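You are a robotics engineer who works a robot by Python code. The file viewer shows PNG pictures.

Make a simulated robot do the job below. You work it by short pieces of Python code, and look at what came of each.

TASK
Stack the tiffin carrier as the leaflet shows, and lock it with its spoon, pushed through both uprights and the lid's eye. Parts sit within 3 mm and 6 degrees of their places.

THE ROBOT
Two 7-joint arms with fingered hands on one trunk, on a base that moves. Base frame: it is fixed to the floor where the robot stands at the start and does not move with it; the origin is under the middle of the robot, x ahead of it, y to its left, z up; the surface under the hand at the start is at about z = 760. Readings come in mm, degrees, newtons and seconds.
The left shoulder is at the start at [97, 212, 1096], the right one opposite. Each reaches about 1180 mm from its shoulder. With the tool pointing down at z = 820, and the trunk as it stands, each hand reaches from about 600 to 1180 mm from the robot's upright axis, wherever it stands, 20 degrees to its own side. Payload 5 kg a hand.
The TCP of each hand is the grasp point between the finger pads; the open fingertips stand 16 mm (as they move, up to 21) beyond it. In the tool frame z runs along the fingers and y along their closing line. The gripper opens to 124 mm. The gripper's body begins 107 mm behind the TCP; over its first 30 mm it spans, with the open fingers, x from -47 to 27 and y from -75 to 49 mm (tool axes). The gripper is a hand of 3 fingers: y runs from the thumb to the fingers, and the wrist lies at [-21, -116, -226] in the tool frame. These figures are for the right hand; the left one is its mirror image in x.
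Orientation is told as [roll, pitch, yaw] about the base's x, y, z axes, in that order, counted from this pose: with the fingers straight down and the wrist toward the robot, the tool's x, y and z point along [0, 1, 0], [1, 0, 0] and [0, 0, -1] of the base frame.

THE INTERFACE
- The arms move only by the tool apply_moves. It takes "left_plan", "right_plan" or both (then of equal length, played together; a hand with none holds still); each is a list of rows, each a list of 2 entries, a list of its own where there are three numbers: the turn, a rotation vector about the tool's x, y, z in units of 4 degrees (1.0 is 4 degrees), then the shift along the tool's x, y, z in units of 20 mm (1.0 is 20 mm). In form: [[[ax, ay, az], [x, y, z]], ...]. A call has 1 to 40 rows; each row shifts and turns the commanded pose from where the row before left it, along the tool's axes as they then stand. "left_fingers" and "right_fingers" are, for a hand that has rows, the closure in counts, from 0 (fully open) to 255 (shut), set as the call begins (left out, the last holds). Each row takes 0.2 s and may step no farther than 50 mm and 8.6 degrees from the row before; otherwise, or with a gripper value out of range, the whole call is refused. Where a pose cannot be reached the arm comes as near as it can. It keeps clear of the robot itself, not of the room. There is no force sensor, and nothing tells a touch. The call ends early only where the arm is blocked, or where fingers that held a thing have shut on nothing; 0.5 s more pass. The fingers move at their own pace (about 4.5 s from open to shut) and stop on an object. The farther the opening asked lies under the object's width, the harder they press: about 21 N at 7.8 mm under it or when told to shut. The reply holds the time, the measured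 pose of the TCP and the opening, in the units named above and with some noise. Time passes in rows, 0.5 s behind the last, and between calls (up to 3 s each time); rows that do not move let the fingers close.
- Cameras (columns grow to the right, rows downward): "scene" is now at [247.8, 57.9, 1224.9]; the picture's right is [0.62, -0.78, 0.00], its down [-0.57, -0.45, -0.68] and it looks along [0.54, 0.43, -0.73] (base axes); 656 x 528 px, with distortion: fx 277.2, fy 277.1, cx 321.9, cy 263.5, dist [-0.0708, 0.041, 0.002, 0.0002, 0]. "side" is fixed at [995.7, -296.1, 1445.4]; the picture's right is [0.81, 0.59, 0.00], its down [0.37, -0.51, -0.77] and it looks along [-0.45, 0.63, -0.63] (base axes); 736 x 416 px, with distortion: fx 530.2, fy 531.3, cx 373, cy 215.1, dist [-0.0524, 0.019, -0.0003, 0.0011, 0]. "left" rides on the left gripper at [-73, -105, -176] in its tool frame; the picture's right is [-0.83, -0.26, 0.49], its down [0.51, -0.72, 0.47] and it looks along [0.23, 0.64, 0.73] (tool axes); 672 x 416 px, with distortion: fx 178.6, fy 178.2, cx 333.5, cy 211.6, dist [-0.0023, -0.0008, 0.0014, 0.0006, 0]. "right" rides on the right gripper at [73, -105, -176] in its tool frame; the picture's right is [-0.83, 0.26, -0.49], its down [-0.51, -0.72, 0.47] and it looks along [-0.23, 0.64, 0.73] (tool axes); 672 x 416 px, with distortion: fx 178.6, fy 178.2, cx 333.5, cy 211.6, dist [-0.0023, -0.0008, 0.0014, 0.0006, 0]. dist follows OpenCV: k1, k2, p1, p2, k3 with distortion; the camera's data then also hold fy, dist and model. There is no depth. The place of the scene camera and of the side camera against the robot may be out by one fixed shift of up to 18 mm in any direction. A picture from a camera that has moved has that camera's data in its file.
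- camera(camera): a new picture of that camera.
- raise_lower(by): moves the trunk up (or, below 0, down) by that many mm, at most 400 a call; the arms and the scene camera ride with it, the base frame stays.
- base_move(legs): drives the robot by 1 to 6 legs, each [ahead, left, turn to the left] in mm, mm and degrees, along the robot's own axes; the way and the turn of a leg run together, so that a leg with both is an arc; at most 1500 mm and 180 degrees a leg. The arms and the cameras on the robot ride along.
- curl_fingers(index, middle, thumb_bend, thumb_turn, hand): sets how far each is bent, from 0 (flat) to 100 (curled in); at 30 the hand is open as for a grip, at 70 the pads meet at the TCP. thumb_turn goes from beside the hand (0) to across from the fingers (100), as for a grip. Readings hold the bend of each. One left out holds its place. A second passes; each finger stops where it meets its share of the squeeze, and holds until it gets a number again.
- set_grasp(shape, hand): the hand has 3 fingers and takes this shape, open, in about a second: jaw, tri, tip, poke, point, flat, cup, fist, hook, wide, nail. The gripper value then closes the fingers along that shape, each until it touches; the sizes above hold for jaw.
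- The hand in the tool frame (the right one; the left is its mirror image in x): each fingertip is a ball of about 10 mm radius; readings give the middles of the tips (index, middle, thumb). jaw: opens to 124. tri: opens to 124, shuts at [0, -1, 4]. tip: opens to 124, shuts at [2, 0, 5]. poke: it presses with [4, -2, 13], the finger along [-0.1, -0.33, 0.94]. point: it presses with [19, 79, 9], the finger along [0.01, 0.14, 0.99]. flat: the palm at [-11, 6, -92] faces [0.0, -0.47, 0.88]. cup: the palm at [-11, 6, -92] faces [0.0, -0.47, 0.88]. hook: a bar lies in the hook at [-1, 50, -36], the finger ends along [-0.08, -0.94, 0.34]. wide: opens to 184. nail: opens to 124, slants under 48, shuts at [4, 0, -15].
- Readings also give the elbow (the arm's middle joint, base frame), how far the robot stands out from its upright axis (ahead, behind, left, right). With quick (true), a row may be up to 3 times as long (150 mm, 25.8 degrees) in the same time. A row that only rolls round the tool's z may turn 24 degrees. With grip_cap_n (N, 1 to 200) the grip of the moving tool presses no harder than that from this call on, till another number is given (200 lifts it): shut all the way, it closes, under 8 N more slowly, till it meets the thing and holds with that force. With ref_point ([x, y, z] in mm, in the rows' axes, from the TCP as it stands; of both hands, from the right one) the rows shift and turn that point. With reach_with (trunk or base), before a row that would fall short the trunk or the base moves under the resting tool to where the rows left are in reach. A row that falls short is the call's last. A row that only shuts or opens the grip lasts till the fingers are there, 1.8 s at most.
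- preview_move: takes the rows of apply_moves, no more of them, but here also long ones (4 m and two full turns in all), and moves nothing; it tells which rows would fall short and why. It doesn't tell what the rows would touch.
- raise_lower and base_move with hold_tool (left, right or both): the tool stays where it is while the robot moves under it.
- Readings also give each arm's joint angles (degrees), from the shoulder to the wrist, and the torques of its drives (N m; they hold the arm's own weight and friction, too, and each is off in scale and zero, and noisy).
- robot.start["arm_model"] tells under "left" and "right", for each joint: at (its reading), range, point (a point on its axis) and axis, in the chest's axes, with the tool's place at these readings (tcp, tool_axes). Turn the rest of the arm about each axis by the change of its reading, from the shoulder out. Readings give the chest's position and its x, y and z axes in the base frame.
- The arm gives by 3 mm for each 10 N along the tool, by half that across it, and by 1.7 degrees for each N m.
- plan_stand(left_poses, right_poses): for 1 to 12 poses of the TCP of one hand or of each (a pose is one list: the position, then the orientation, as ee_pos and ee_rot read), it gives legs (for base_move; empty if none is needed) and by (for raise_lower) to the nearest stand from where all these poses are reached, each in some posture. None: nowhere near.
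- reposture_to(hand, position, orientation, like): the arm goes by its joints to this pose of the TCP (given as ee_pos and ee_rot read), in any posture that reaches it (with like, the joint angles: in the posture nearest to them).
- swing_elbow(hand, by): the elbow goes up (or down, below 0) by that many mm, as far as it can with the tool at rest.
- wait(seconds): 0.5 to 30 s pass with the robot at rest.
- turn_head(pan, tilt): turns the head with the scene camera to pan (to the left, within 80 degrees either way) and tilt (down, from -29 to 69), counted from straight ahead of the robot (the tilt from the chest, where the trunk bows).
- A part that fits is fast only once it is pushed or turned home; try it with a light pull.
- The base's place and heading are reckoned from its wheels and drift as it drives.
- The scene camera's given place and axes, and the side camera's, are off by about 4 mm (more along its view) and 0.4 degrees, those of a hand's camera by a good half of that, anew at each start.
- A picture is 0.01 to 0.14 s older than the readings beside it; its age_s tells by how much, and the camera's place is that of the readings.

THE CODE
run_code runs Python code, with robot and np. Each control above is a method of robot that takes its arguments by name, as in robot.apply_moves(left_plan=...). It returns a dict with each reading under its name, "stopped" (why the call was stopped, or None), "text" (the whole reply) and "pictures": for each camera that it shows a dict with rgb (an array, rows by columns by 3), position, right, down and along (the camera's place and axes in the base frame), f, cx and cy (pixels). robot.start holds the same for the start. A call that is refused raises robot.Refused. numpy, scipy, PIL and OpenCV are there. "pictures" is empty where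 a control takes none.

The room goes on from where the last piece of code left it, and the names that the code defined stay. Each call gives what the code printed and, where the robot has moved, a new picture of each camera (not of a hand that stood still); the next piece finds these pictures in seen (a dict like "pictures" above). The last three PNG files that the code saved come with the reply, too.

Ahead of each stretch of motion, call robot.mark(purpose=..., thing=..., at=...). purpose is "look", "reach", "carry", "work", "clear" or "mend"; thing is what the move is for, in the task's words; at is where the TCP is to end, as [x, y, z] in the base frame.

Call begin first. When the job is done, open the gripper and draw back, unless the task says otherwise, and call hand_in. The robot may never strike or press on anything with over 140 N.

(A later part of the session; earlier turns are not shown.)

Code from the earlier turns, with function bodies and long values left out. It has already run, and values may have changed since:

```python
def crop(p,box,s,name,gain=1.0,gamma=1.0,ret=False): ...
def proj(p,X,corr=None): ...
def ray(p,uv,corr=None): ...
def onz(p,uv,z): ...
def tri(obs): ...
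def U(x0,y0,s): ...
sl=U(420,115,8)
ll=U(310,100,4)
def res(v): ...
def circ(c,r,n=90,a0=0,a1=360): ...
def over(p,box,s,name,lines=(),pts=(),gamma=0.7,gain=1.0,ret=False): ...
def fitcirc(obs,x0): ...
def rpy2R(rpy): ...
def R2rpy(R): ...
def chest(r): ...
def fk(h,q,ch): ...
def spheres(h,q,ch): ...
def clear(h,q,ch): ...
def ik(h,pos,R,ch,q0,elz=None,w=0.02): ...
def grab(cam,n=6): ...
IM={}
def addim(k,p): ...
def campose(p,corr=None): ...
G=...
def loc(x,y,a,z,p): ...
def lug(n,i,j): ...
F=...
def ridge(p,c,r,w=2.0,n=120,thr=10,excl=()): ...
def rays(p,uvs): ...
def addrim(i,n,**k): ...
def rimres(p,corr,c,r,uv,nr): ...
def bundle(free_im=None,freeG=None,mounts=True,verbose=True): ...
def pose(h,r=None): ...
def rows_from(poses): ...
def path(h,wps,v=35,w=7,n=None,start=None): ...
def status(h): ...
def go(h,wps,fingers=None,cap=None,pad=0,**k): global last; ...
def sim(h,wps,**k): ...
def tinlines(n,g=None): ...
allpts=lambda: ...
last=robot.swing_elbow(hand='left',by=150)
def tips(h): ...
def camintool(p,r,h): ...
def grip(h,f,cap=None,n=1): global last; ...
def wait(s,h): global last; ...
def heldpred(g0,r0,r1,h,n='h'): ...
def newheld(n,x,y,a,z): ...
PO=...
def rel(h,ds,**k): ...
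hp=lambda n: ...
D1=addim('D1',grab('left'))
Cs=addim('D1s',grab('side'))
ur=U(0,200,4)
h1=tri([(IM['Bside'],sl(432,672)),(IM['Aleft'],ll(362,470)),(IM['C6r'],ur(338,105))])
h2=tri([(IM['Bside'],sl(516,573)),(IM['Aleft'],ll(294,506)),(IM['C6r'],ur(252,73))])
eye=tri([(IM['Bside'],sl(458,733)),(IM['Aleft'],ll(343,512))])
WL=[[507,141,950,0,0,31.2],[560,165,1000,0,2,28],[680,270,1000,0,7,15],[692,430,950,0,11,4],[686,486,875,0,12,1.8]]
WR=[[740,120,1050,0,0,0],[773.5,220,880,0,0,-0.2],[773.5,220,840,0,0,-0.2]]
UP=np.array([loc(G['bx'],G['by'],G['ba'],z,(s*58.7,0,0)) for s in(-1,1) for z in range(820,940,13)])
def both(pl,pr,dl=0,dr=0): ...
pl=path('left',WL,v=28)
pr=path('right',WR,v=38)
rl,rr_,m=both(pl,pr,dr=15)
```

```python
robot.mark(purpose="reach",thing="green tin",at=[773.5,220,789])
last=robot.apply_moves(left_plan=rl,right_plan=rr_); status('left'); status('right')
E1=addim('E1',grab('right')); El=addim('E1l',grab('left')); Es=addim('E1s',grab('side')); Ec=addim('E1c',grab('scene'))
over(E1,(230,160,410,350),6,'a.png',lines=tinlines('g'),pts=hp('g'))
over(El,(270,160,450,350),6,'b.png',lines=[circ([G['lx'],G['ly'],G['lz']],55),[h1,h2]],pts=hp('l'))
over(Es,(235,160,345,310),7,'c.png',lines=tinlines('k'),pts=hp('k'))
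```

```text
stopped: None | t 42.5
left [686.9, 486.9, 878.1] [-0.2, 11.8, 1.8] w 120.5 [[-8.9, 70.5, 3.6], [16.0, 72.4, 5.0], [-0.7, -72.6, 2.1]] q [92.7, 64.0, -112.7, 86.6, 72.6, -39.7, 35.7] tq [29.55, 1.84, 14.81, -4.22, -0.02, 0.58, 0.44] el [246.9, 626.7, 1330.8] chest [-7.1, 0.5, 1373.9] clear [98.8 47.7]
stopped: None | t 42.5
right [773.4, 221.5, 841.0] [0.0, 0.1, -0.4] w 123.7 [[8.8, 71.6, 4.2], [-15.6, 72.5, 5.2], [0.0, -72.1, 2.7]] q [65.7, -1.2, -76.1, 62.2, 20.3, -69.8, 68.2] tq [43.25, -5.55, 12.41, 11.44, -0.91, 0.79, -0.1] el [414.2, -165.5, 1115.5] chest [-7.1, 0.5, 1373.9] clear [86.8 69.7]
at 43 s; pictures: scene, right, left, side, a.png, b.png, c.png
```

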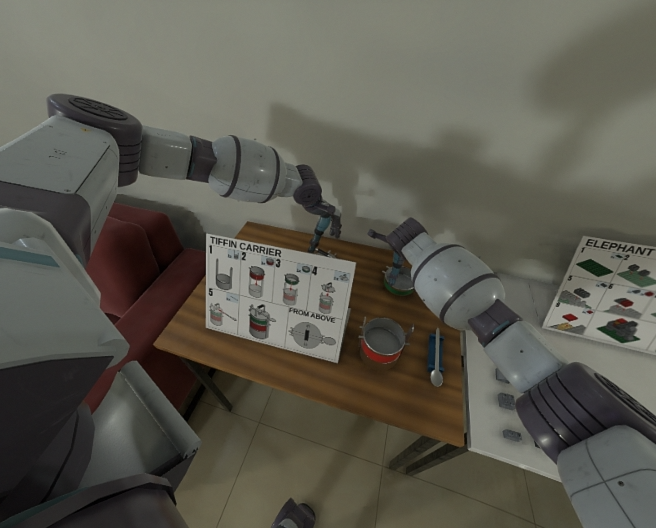

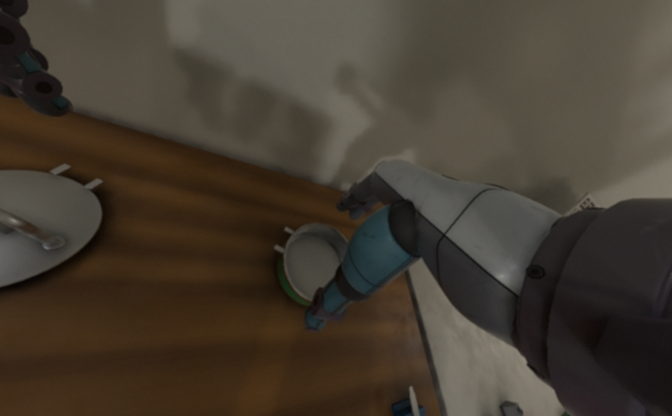

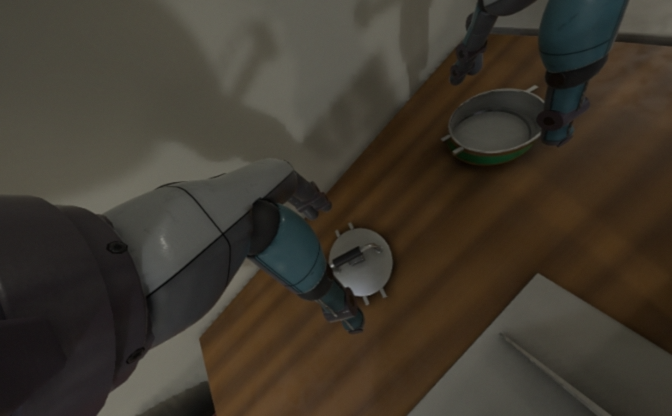

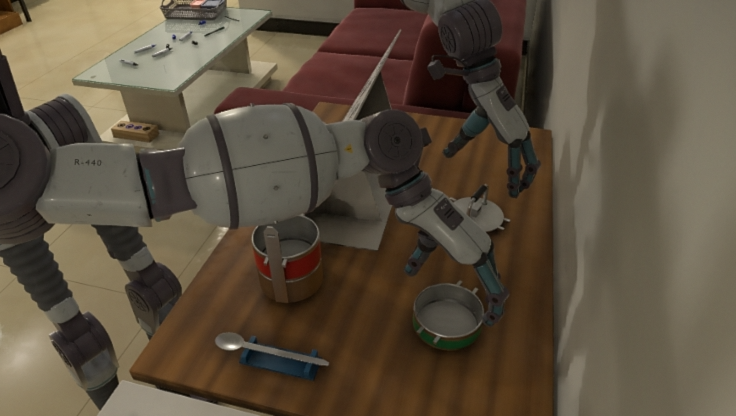

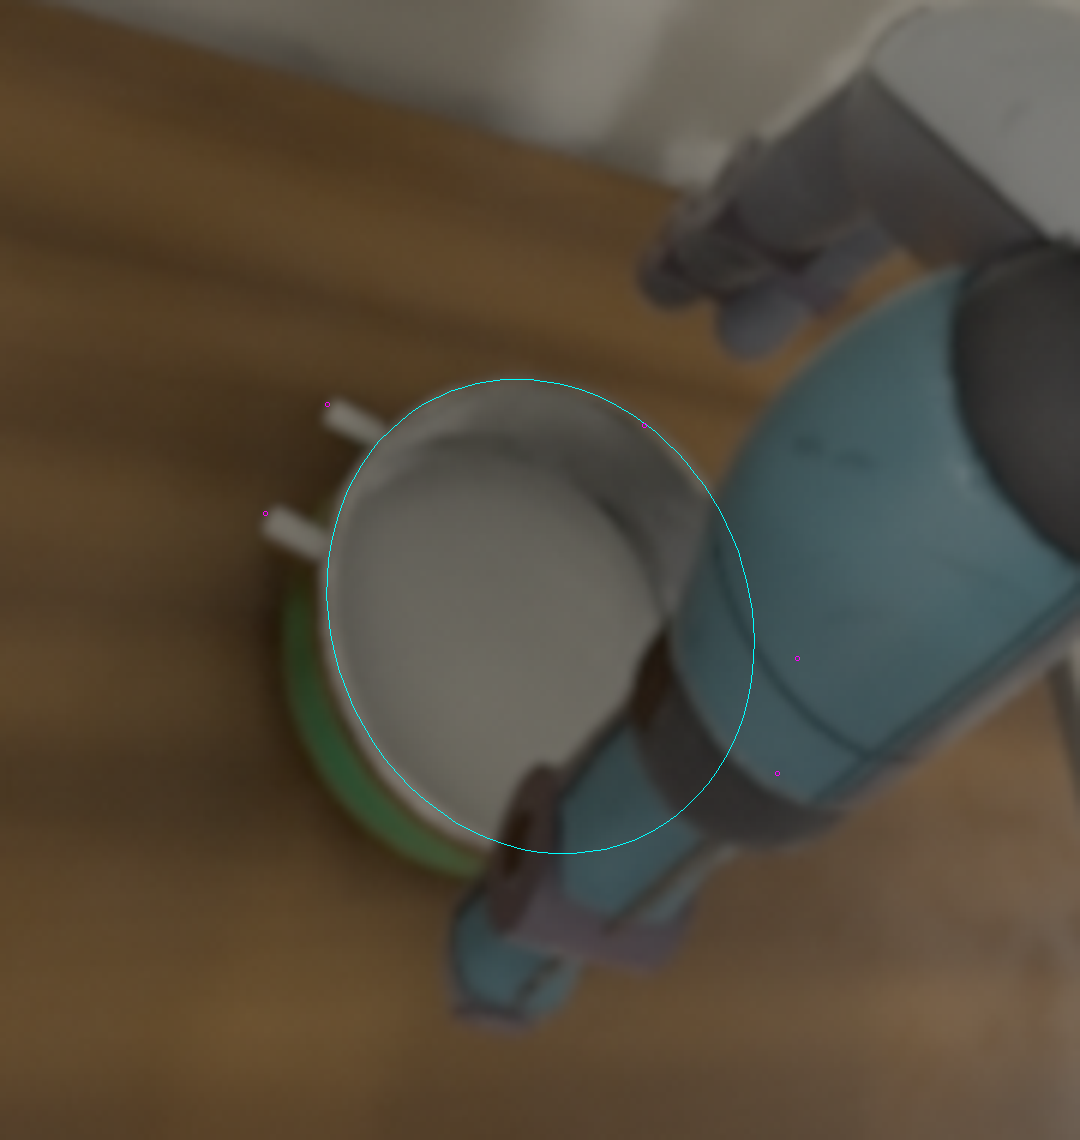

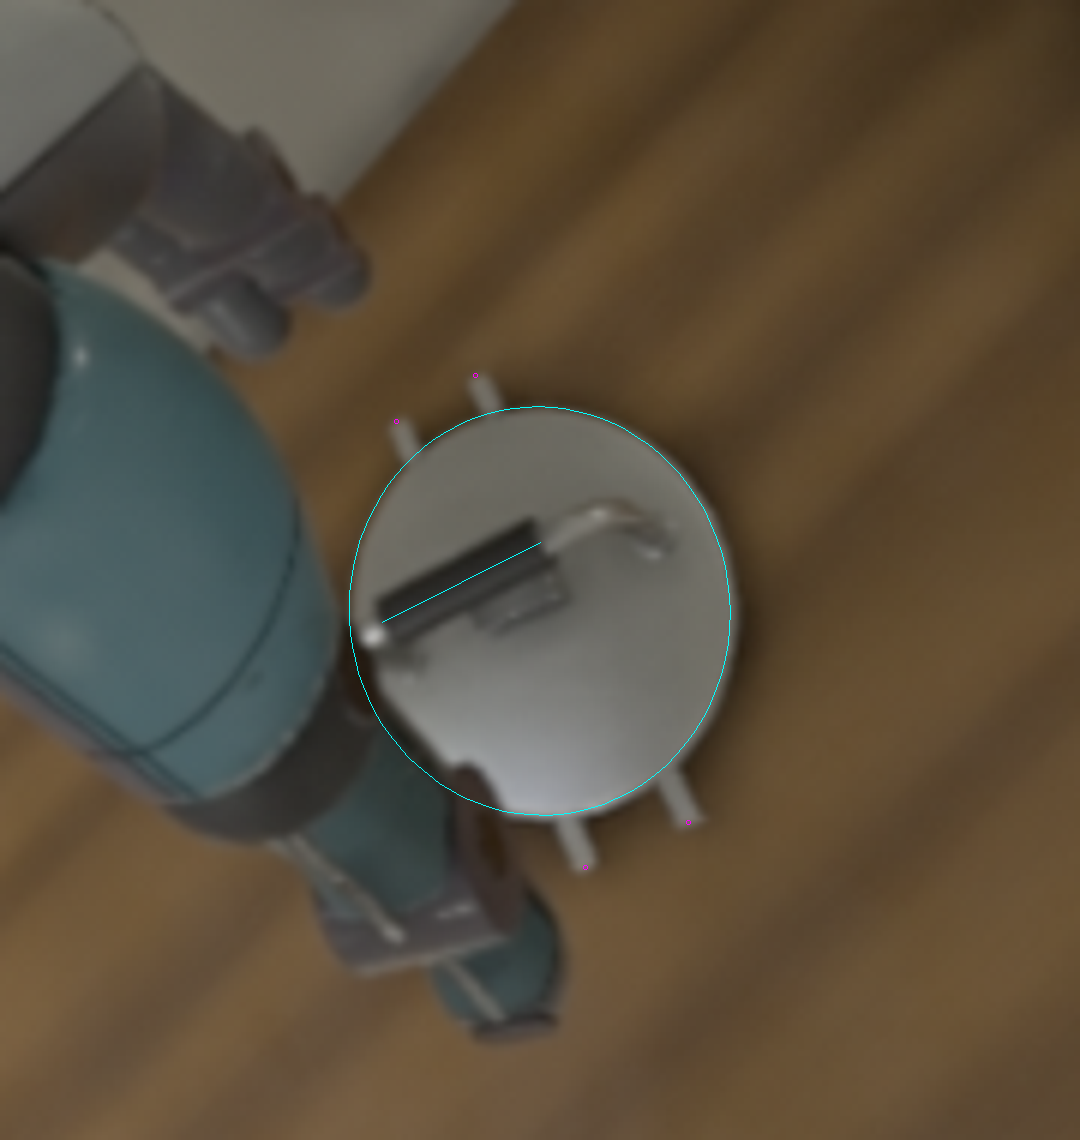

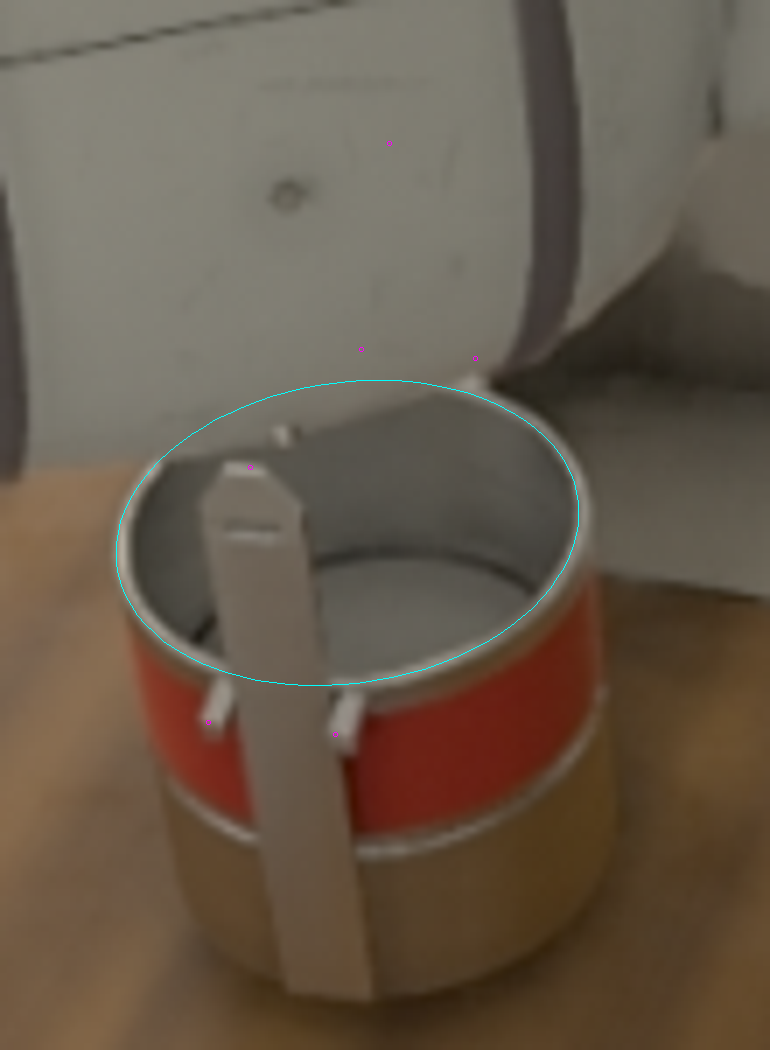

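```python
ua=U(230,160,6); ub=U(270,160,6); uc=U(235,160,7)
G.update(Bx=505.5,By=143.3,Ba=118.7)
F.update({'UR':lambda g:loc(g['Bx'],g['By'],g['Ba'],g['uz'],(-g['ud'],0,0)),'UL':lambda g:loc(g['Bx'],g['By'],g['Ba'],g['uz'],(g['ud'],0,0))})
PO+=[('E1','g+f',np.array(ua(328,409)),.5),('E1','g+n',np.array(ua(266,519)),.5)]
PO+=[('E1l',k,np.array(ub(*q)),.4) for k,q in [('lf+',(397,421)),('lf-',(478,375)),('ln+',(587,868)),('ln-',(690,823))]]
PO+=[('E1s','kRn',np.array(uc(210,724)),.5),('E1s','kRf',np.array(uc(340,737)),.5)]
print(addrim('E1','g',thr=3,w=1.5,excl=[(190,320)]),addrim('E1l','g',thr=4,w=2,excl=[(150,250)]),addrim('E1s','k',thr=5,excl=[(100,190),(285,315)]),addrim('E1c','k',thr=5))
bundle(freeG=[k for k in G if k[0]!='B'])
q,e=ik('right',np.array([773.5,220,789]),rpy2R([0,0,0]),chest(last),np.array(last['right_joint angles'])); s=spheres('right',q,chest(last))
print('forearm-upright',(np.linalg.norm(s[:13,None,:3]-UP[None],axis=2)-s[:13,None,3]).min())
over(Ec,(345,300,455,395),10,'a.png',lines=tinlines('k'),pts=hp('k')+[F['stip'](G)])
over(El,(425,30,600,180),6,'b.png',lines=tinlines('g'),pts=tips('right'))
```

```text
35 67 78 74
{'bx': 506.6, 'by': 143.8, 'ba': 118.7, 'bz': 817.3, 'rr': 53.6, 'ud': 58.8, 'uz': 937.2, 'sz': 918.1, 'la': 66.2, 'lb': 14.5, 'ldz': 1.6, 'gx': 774.5, 'gy': 218.1, 'ga': 89.8, 'gz': 801.1, 'rx': 589.6, 'ry': 674.7, 'ra': -18.0, 'rz': 820.0, 'lx': 684.4, 'ly': 489.2, 'lya': 1.7, 'lz': 774.0, 'stx': 678.9, 'sty': 38.7, 'stz': 783.9, 'sbx': 509.6, 'sby': -30.6, 'cx': 583.6, 'cy': 292.9, 'cz': 765.0, 'qx': 657.4, 'qy': 696.7, 'qa': -15.6, 'qz': 820.0, 'hx': 505.0, 'hy': 144.1, 'ha': 118.4, 'hz': 1006.7, 'ix': 507.4, 'iy': 142.4, 'ia': 118.6, 'iz': 941.3, 'jx': 505.5, 'jy': 144.5, 'ja': 7936.8, 'jz': 869.1, 'kx': 504.8, 'ky': 143.9, 'ka':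 118.5, 'kz': 869.0}
scene [9.55, -7.98, -1.68, 0.03, 0.18, -0.02]
side [8.48, 0.84, -6.88, 0.21, -0.25, -0.02]
left [-0.05, -0.3, 1.99, 0.02, -0.01, -0.13]
right [0.52, -0.18, -1.63, 0.13, -0.05, 0.04]
Ascene [0.38, 0.11, -0.28, 0.05, -0.03, 0.01]
Aleft [0.36, 0.03, 0.14, -0.04, -0.02, -0.13]
Aright [-0.05, 0.28, -0.47, -0.02, -0.03, 0.08]
Bscene [-0.17, -0.08, 0.09, -0.02, 0.02, -0.0]
Bleft [0.74, 0.22, 0.34, -0.07, 0.09, -0.05]
Bright [0.14, 0.41, -0.03, -0.06, 0.02, -0.13]
C1 [0.18, -0.02, -0.01, -0.02, 0.02, -0.02]
C2 [-0.63, 0.17, -0.15, -0.02, -0.05, 0.02]
C3 [-0.55, -0.17, -0.12, 0.02, -0.04, -0.01]
C4 [-0.12, -0.4, 0.06, 0.04, -0.01, -0.01]
C6 [0.53, 0.47, -0.12, 0.03, 0.05, 0.0]
C6c [0.06, -0.0, 0.16, -0.02, 0.04, -0.01]
C6r [0.12, -0.28, -0.09, 0.08, 0.02, 0.05]
C8 [-0.11, 0.2, 0.14, -0.02, 0.04, 0.15]
C8c [-0.01, -0.04, -0.09, -0.01, 0.02, -0.01]
C9 [0.43, -0.18, -0.56, 0.11, 0.01, -0.0]
C9c [-0.02, 0.06, 0.01, 0.01, -0.03, 0.01]
D1 [-1.15, -0.26, 0.42, 0.03, -0.03, 0.05]
E1 [-0.11, -0.46, 0.3, 0.05, -0.03, -0.0]
E1l [0.03, -0.11, 0.14, -0.04, -0.05, -0.05]
E1c [-0.17, -0.08, 0.1, -0.01, 0.0, 0.01]
big [('Aleft', 'g-n', [-0.1, -0.9])]
rims [('Ascene', 'b', 107, 0.21), ('Ascene', 'g', 75, 0.16), ('Aright', 'b', 67, 0.24), ('Aright', 'g', 49, 0.14), ('Aleft', 'g', 80, 0.18), ('Bside', 'b', 101, 0.16), ('Bside', 'g', 110, 0.18), ('Bside', 'r', 114, 0.18), ('Bleft', 'b', 77, 0.16), ('Bleft', 'g', 41, 0.12), ('Bleft', 'r', 77, 0.23), ('Bright', 'b', 56, 0.16), ('Bright', 'g', 46, 0.24), ('Bscene', 'b', 97, 0.19), ('Bscene', 'g', 47, 0.2), ('C1', 'r', 58, 0.13), ('C2s', 'q', 114, 0.2), ('C2', 'q', 57, 0.4), ('C3', 'q', 51, 0.3), ('C6', 'g', 43, 0.28), ('C6', 'b', 36, 0.32), ('C6c', 'b', 48, 0.33), ('C6r', 'g', 45, 0.23), ('C6s', 'b', 103, 0.15), ('C6', 'h', 59, 0.26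), ('C6s', 'h', 66, 0.38), ('C6c', 'h', 40, 0.34), ('C8', 'i', 59, 0.24), ('C8s', 'i', 65, 0.33), ('C8c', 'i', 29, 0.23), ('C8', 'g', 69, 0.2), ('C8', 'b', 32, 0.1), ('C8c', 'b', 44, 0.13), ('C9', 'j', 57, 0.28), ('C9s', 'j', 56, 0.18), ('C9c', 'j', 23, 0.28), ('C9', 'g', 71, 0.13), ('D1', 'k', 53, 0.29), ('D1s', 'k', 53, 0.34), ('D1', 'g', 66, 0.14), ('E1', 'g', 35, 0.26), ('E1l', 'g', 67, 0.27), ('E1s', 'k', 78, 0.2), ('E1c', 'k', 74, 0.2)]
forearm-upright 35.60031797421637
at 43 s; pictures: a.png, b.png
```

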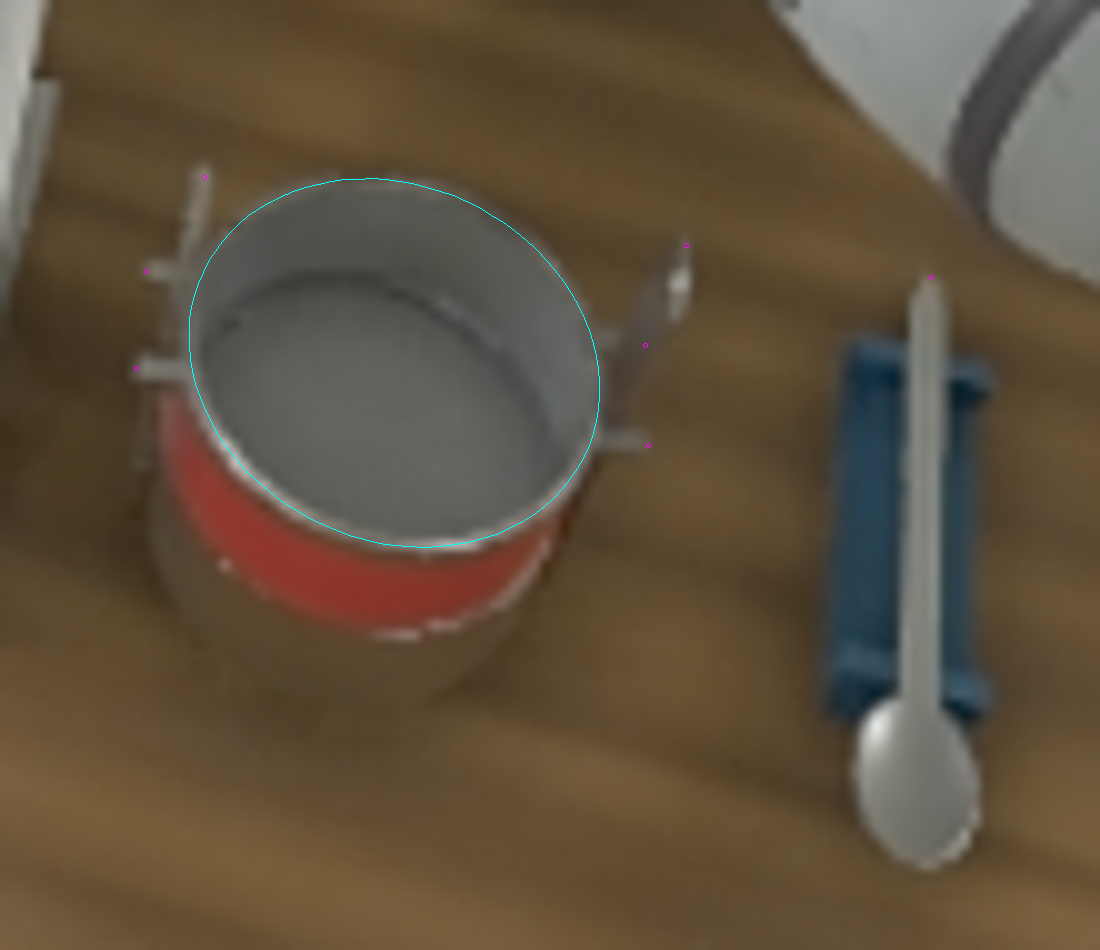

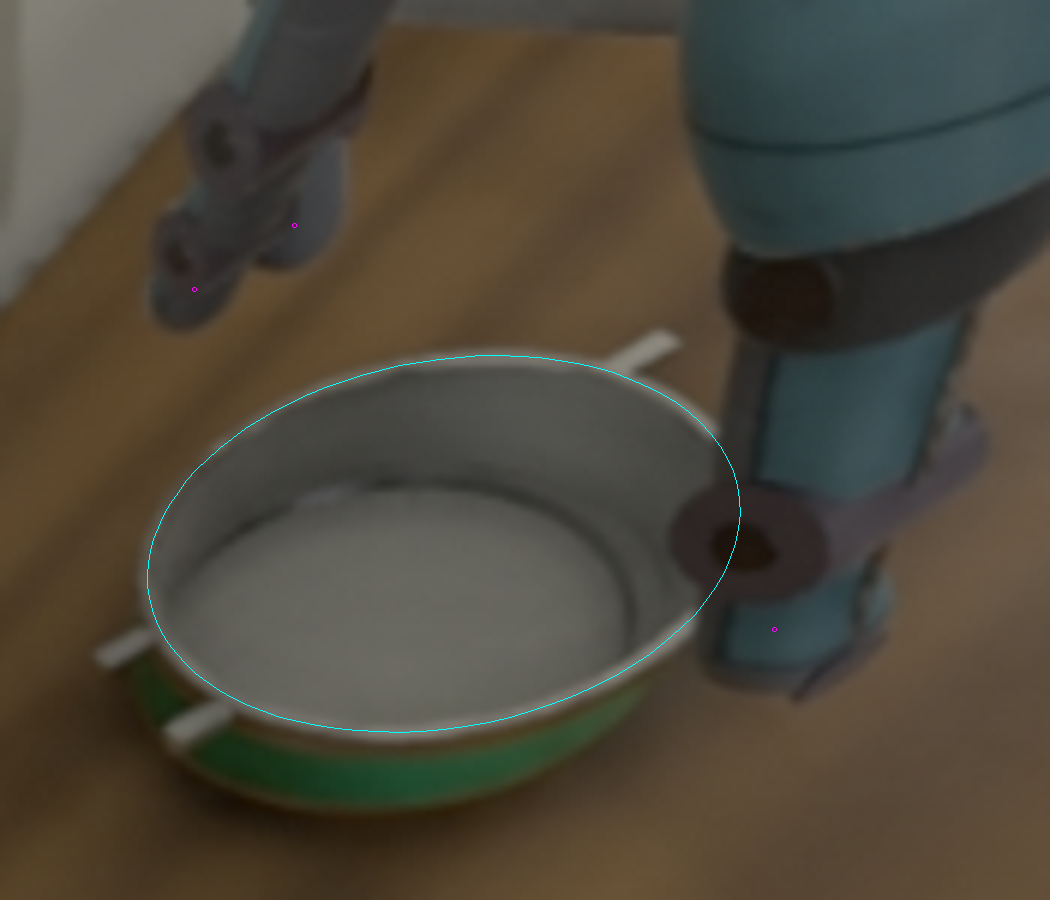

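```python
G['ja']=118.6
go('right',[[774,220.2,825,0,0,-0.2],[774,220.2,789,0,0,-0.2]],v=12)
E2=addim('E2',grab('right'))
over(E2,(230,160,410,350),5,'a.png',lines=tinlines('g'),pts=hp('g'))
```

```text
stopped: None | t 44.4
right [772.6, 221.2, 788.5] [0.1, 0.0, 0.0] w 123.7 [[8.8, 71.6, 4.2], [-15.6, 72.5, 5.2], [0.0, -72.1, 2.7]] q [67.3, -2.2, -85.1, 56.3, 24.1, -62.5, 73.2] tq [43.92, -6.46, 12.81, 9.31, -0.79, 0.58, -0.13] el [417.1, -159.8, 1128.3] chest [-8.6, 1.3, 1374.1] clear [80.5 69.8]
at 44 s; pictures: scene, right, side, a.png
```

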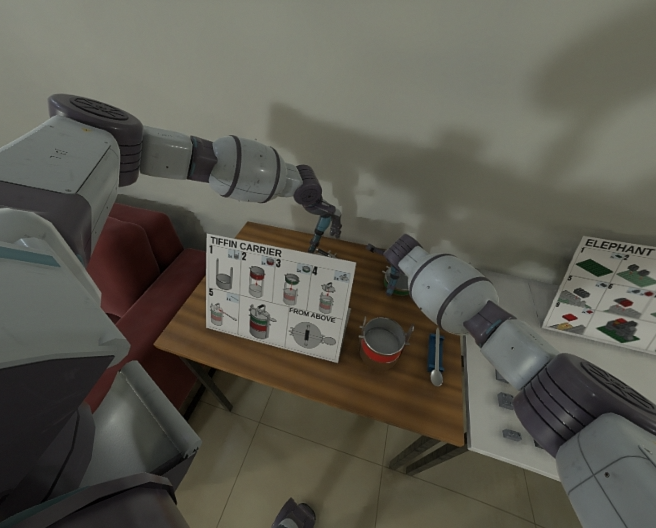

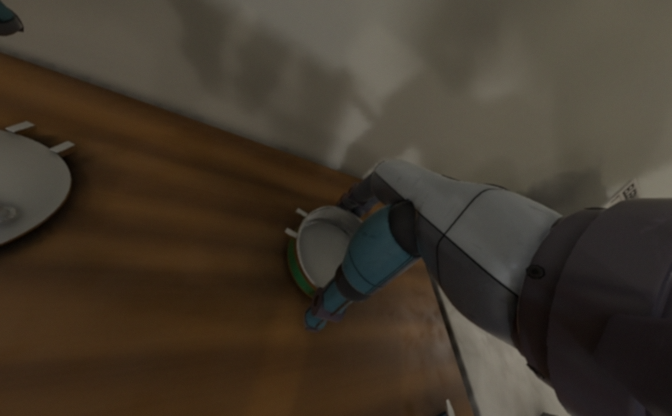

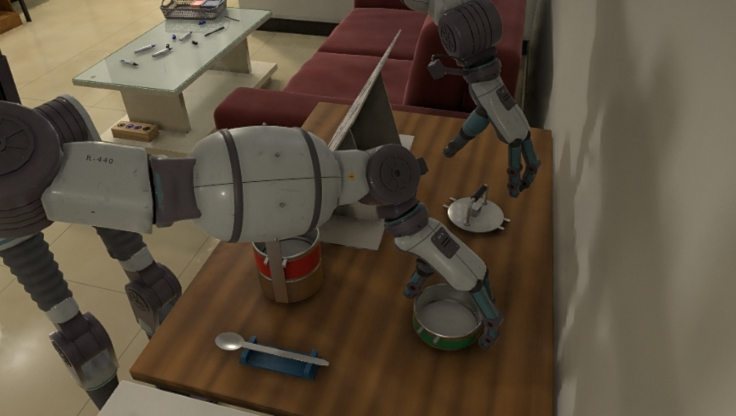

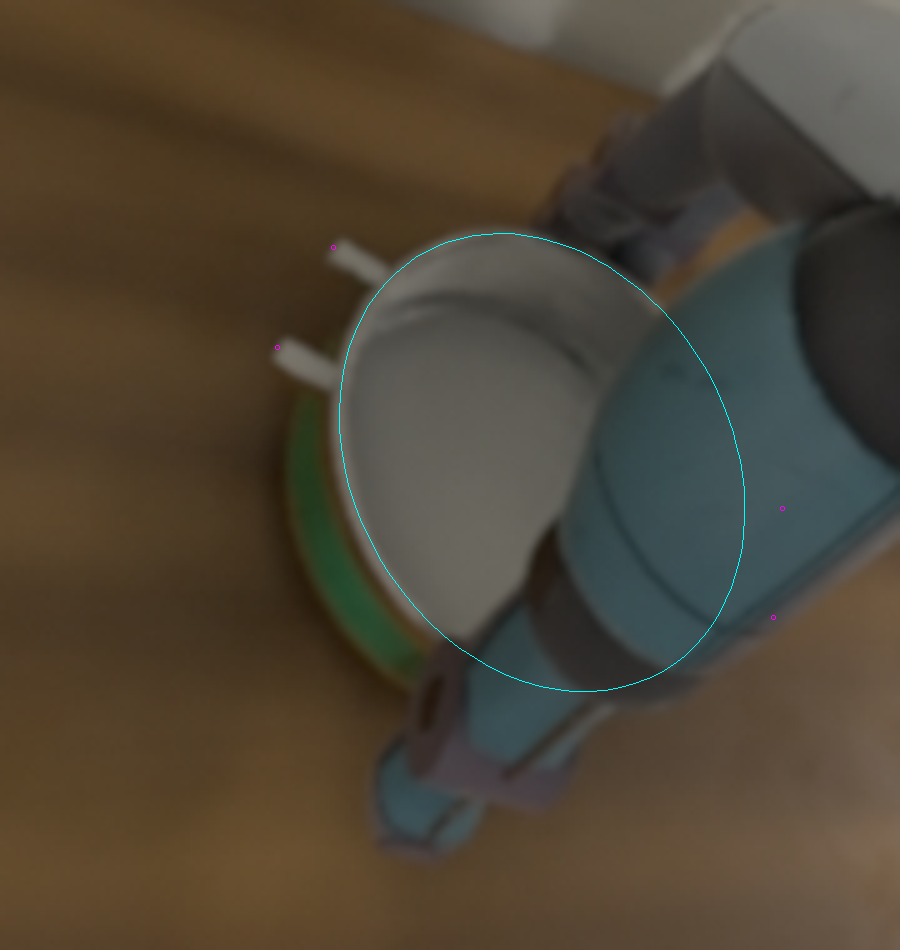

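```python
grip('right',255,cap=14)
E3=grab('right'); rg=last
over(E3,(230,160,410,350),5,'a.png',lines=tinlines('g'),pts=hp('g'))
p,R=pose('right'); off=R.T@(np.array([G['gx'],G['gy'],G['gz']])-p); yb=last['right_ee_rot'][2]+118.6-G['ga']
t=np.array([505.2,143.6,0])-rpy2R([0,0,yb])@off; print(off,yb,t)
W=[[772,220,830,0,0,0],[730,205,960,0,0,5],[610,172,1000,0,0,18],[520,149,995,0,0,yb-1],[t[0],t[1],977,0,0,yb]]
_=both([pose('left')],path('right',W,v=30))
print(robot.preview_move(right_plan=_[1])['text'])
```

```text
stopped: None | t 46.0
right [772.3, 221.3, 788.7] [0.1, -0.1, 0.0] w 109.7 [[9.1, 65.3, 5.2], [-15.7, 59.7, 4.7], [-0.5, -65.1, 3.4]] q [67.3, -2.1, -85.1, 56.4, 23.9, -62.6, 73.3] tq [44.49, -5.48, 11.73, 9.65, -1.05, 0.47, -0.09] el [418.6, -157.3, 1124.7] chest [-8.6, 1.3, 1374.0] clear [80.9 70. ]
[ -3.2   2.2 -12.4] 28.825029484440748 [501.8 145.3 -12.4]
rows 17 min[-errL,-errR,arms,Lleaf,Lwall,Rleaf,Rwall,Lup,Rup] [ -0.   -0.   70.6 100.3  47.8  74.4  71.4 263.   43.3] [  92.8   64.  -112.7   86.6   72.5  -39.9   35.8] [ 71.7  23.8 -85.7 121.   31.3 -81.2  66.6]
every row is in reach
right fingertips at the last pose, as now bent (base frame): [[556.0, 184.0, 971.0], [564.0, 160.0, 972.0], [447.0, 114.0, 973.0]]
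at 46 s; pictures: scene, right, side, a.png
```

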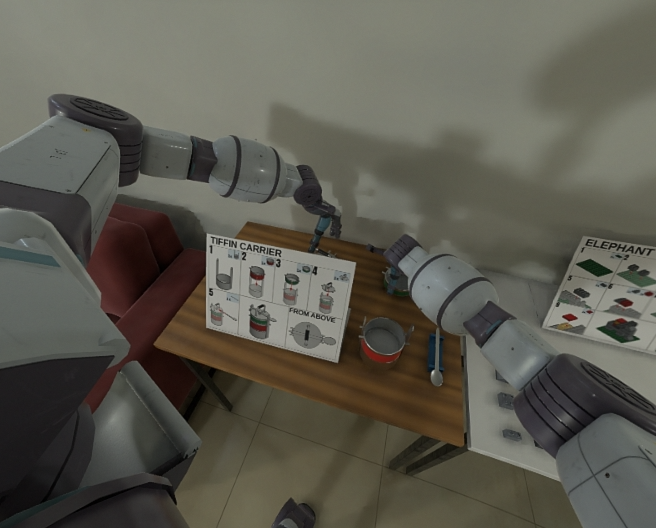

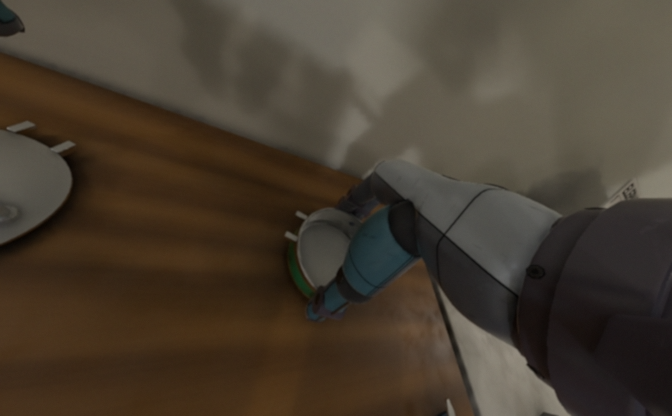

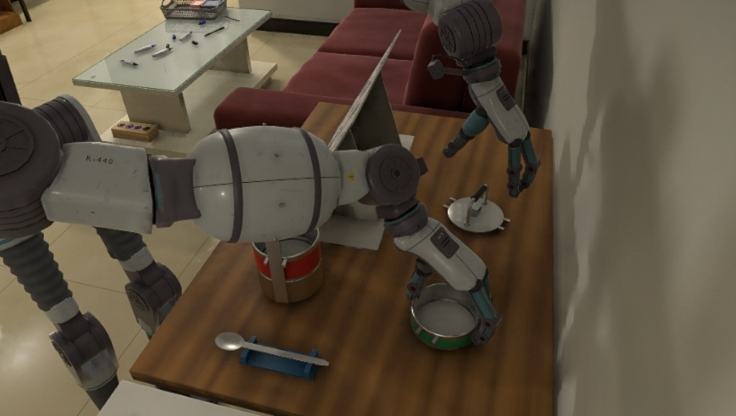

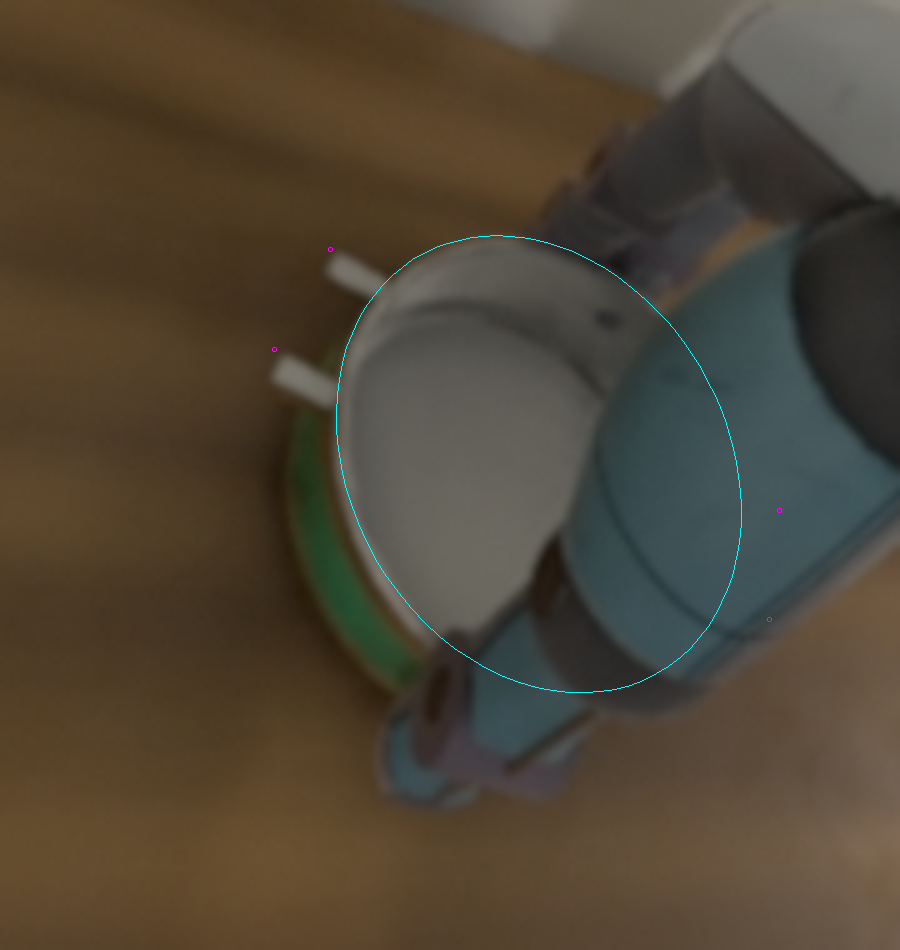

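```python
last=robot.wait(seconds=0.5); status('right'); print(last['right_bend'])
E3=addim('E3',grab('right')); El=addim('E3l',grab('left')); Es=addim('E3s',grab('side'))
over(El,(425,50,600,190),6,'a.png',lines=tinlines('g'),pts=tips('right')+hp('g'),gamma=.55)
over(Es,(395,260,515,360),8,'b.png',lines=tinlines('g'),pts=tips('right')+hp('g'),gamma=.6)
```

```text
stopped: None | t 46.5
right [772.4, 221.3, 788.7] [0.1, -0.1, 0.1] w 109.6 [[9.1, 65.3, 5.2], [-15.7, 59.7, 4.7], [-0.5, -65.1, 3.4]] q [67.3, -2.1, -85.1, 56.4, 23.9, -62.6, 73.3] tq [43.82, -5.95, 12.31, 8.26, -0.81, 0.54, -0.26] el [418.6, -157.3, 1124.7] chest [-8.6, 1.3, 1374.0] clear [80.9 70. ]
[33.0, 38.0, 35.0, 98.0]
at 47 s; pictures: scene, side, a.png, b.png
```

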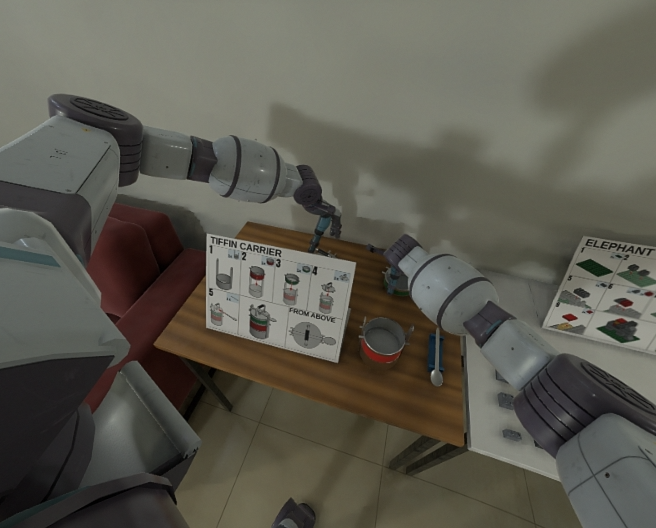

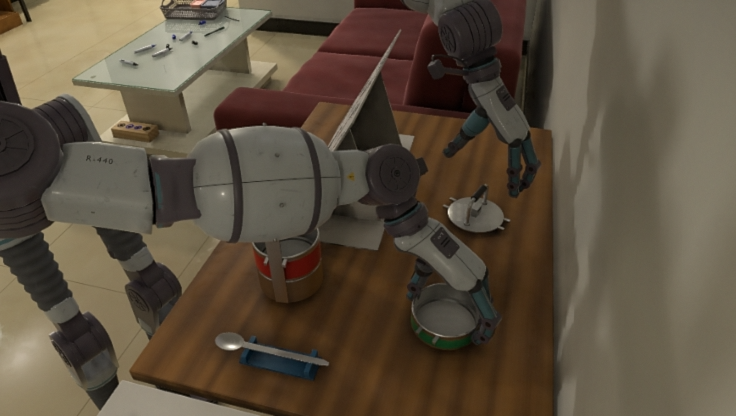

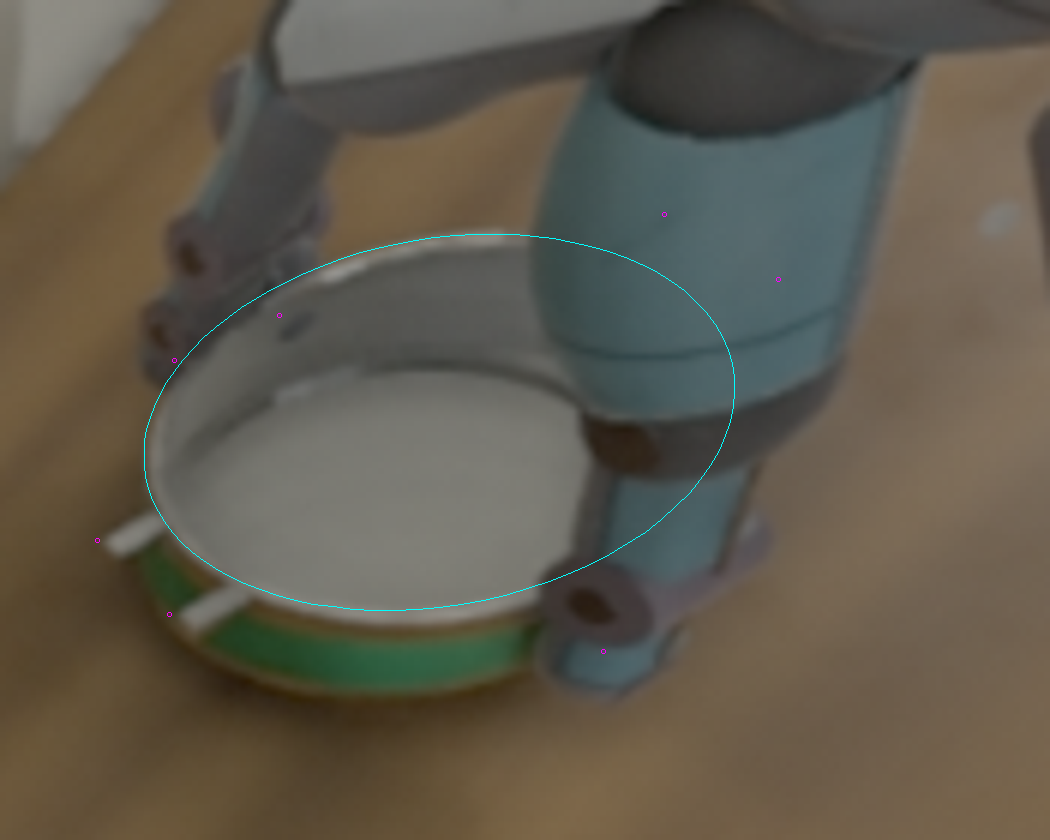

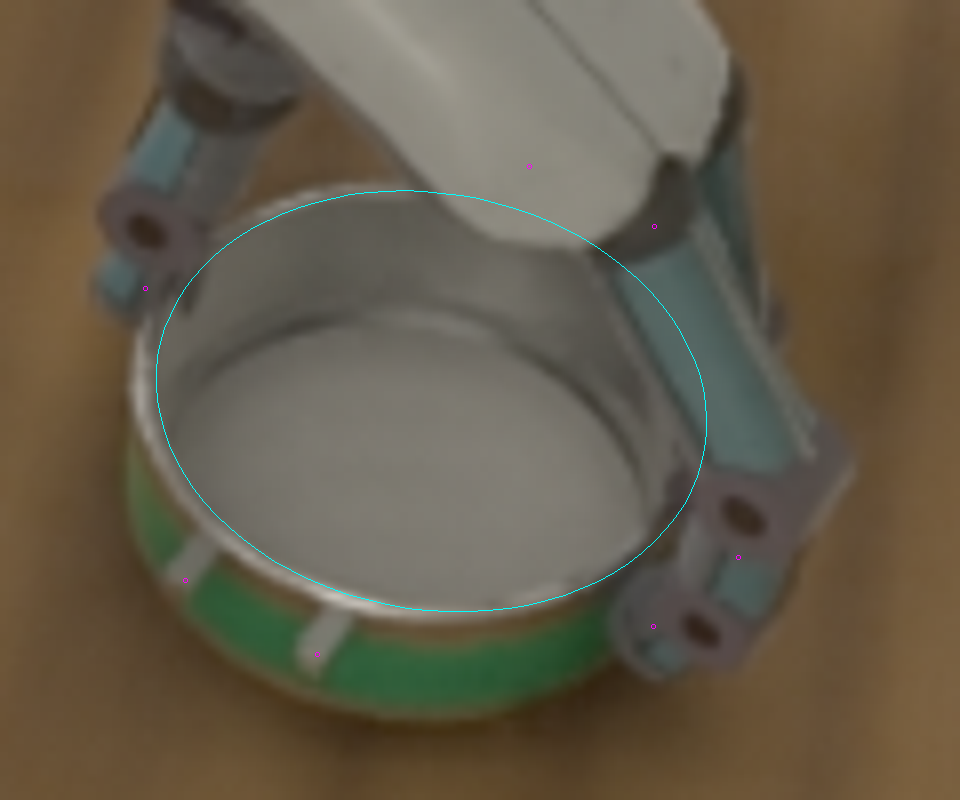

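```python
t=np.array([505.2,143.6,0])-rpy2R([0,0,yb])@np.array([-3.3,-1.7,0])
W=[[772,220,830,0,0,0],[730,205,960,0,0,5],[610,172,1002,0,0,18],[520,151,997,0,0,yb-1],[t[0],t[1],980,0,0,yb]]
robot.mark(purpose="carry",thing="green tin",at=[float(t[0]),float(t[1]),890])
go('right',W,v=28)
F1=addim('F1',grab('right')); Fs=addim('F1s',grab('side')); Fc=addim('F1c',grab('scene'))
p,R=pose('right'); c=p+R@np.array([-3.3,-1.7,-12.4]); newheld('m',c[0],c[1],118.6,c[2]); print(c)
hp=lambda n:[F[k](G) for k in F if k[0] in n+'U']
over(F1,(230,180,390,350),6,'a.png',lines=tinlines('m')+tinlines('k'),pts=hp('m'))
over(Fs,(215,125,345,310),6,'b.png',lines=tinlines('m'),pts=hp('m'))
over(Fc,(335,270,445,380),9,'c.png',lines=tinlines('m'),pts=hp('m'))
```

```text
stopped: None | t 50.5
right [506.4, 147.8, 981.1] [0.3, 0.1, 28.2] w 109.3 [[7.9, 62.9, 5.5], [-15.3, 61.8, 5.2], [0.0, -63.4, 3.7]] q [71.7, 23.3, -85.1, 120.3, 31.7, -81.5, 66.5] tq [36.6, 0.66, 16.13, 8.85, -1.13, 0.62, -0.19] el [415.3, -366.9, 1169.2] chest [-8.3, 1.2, 1374.1] clear [ 73.6 338.8]
[506.5 144.  993.5]
at 50 s; pictures: scene, right, side, a.png, b.png, c.png
```

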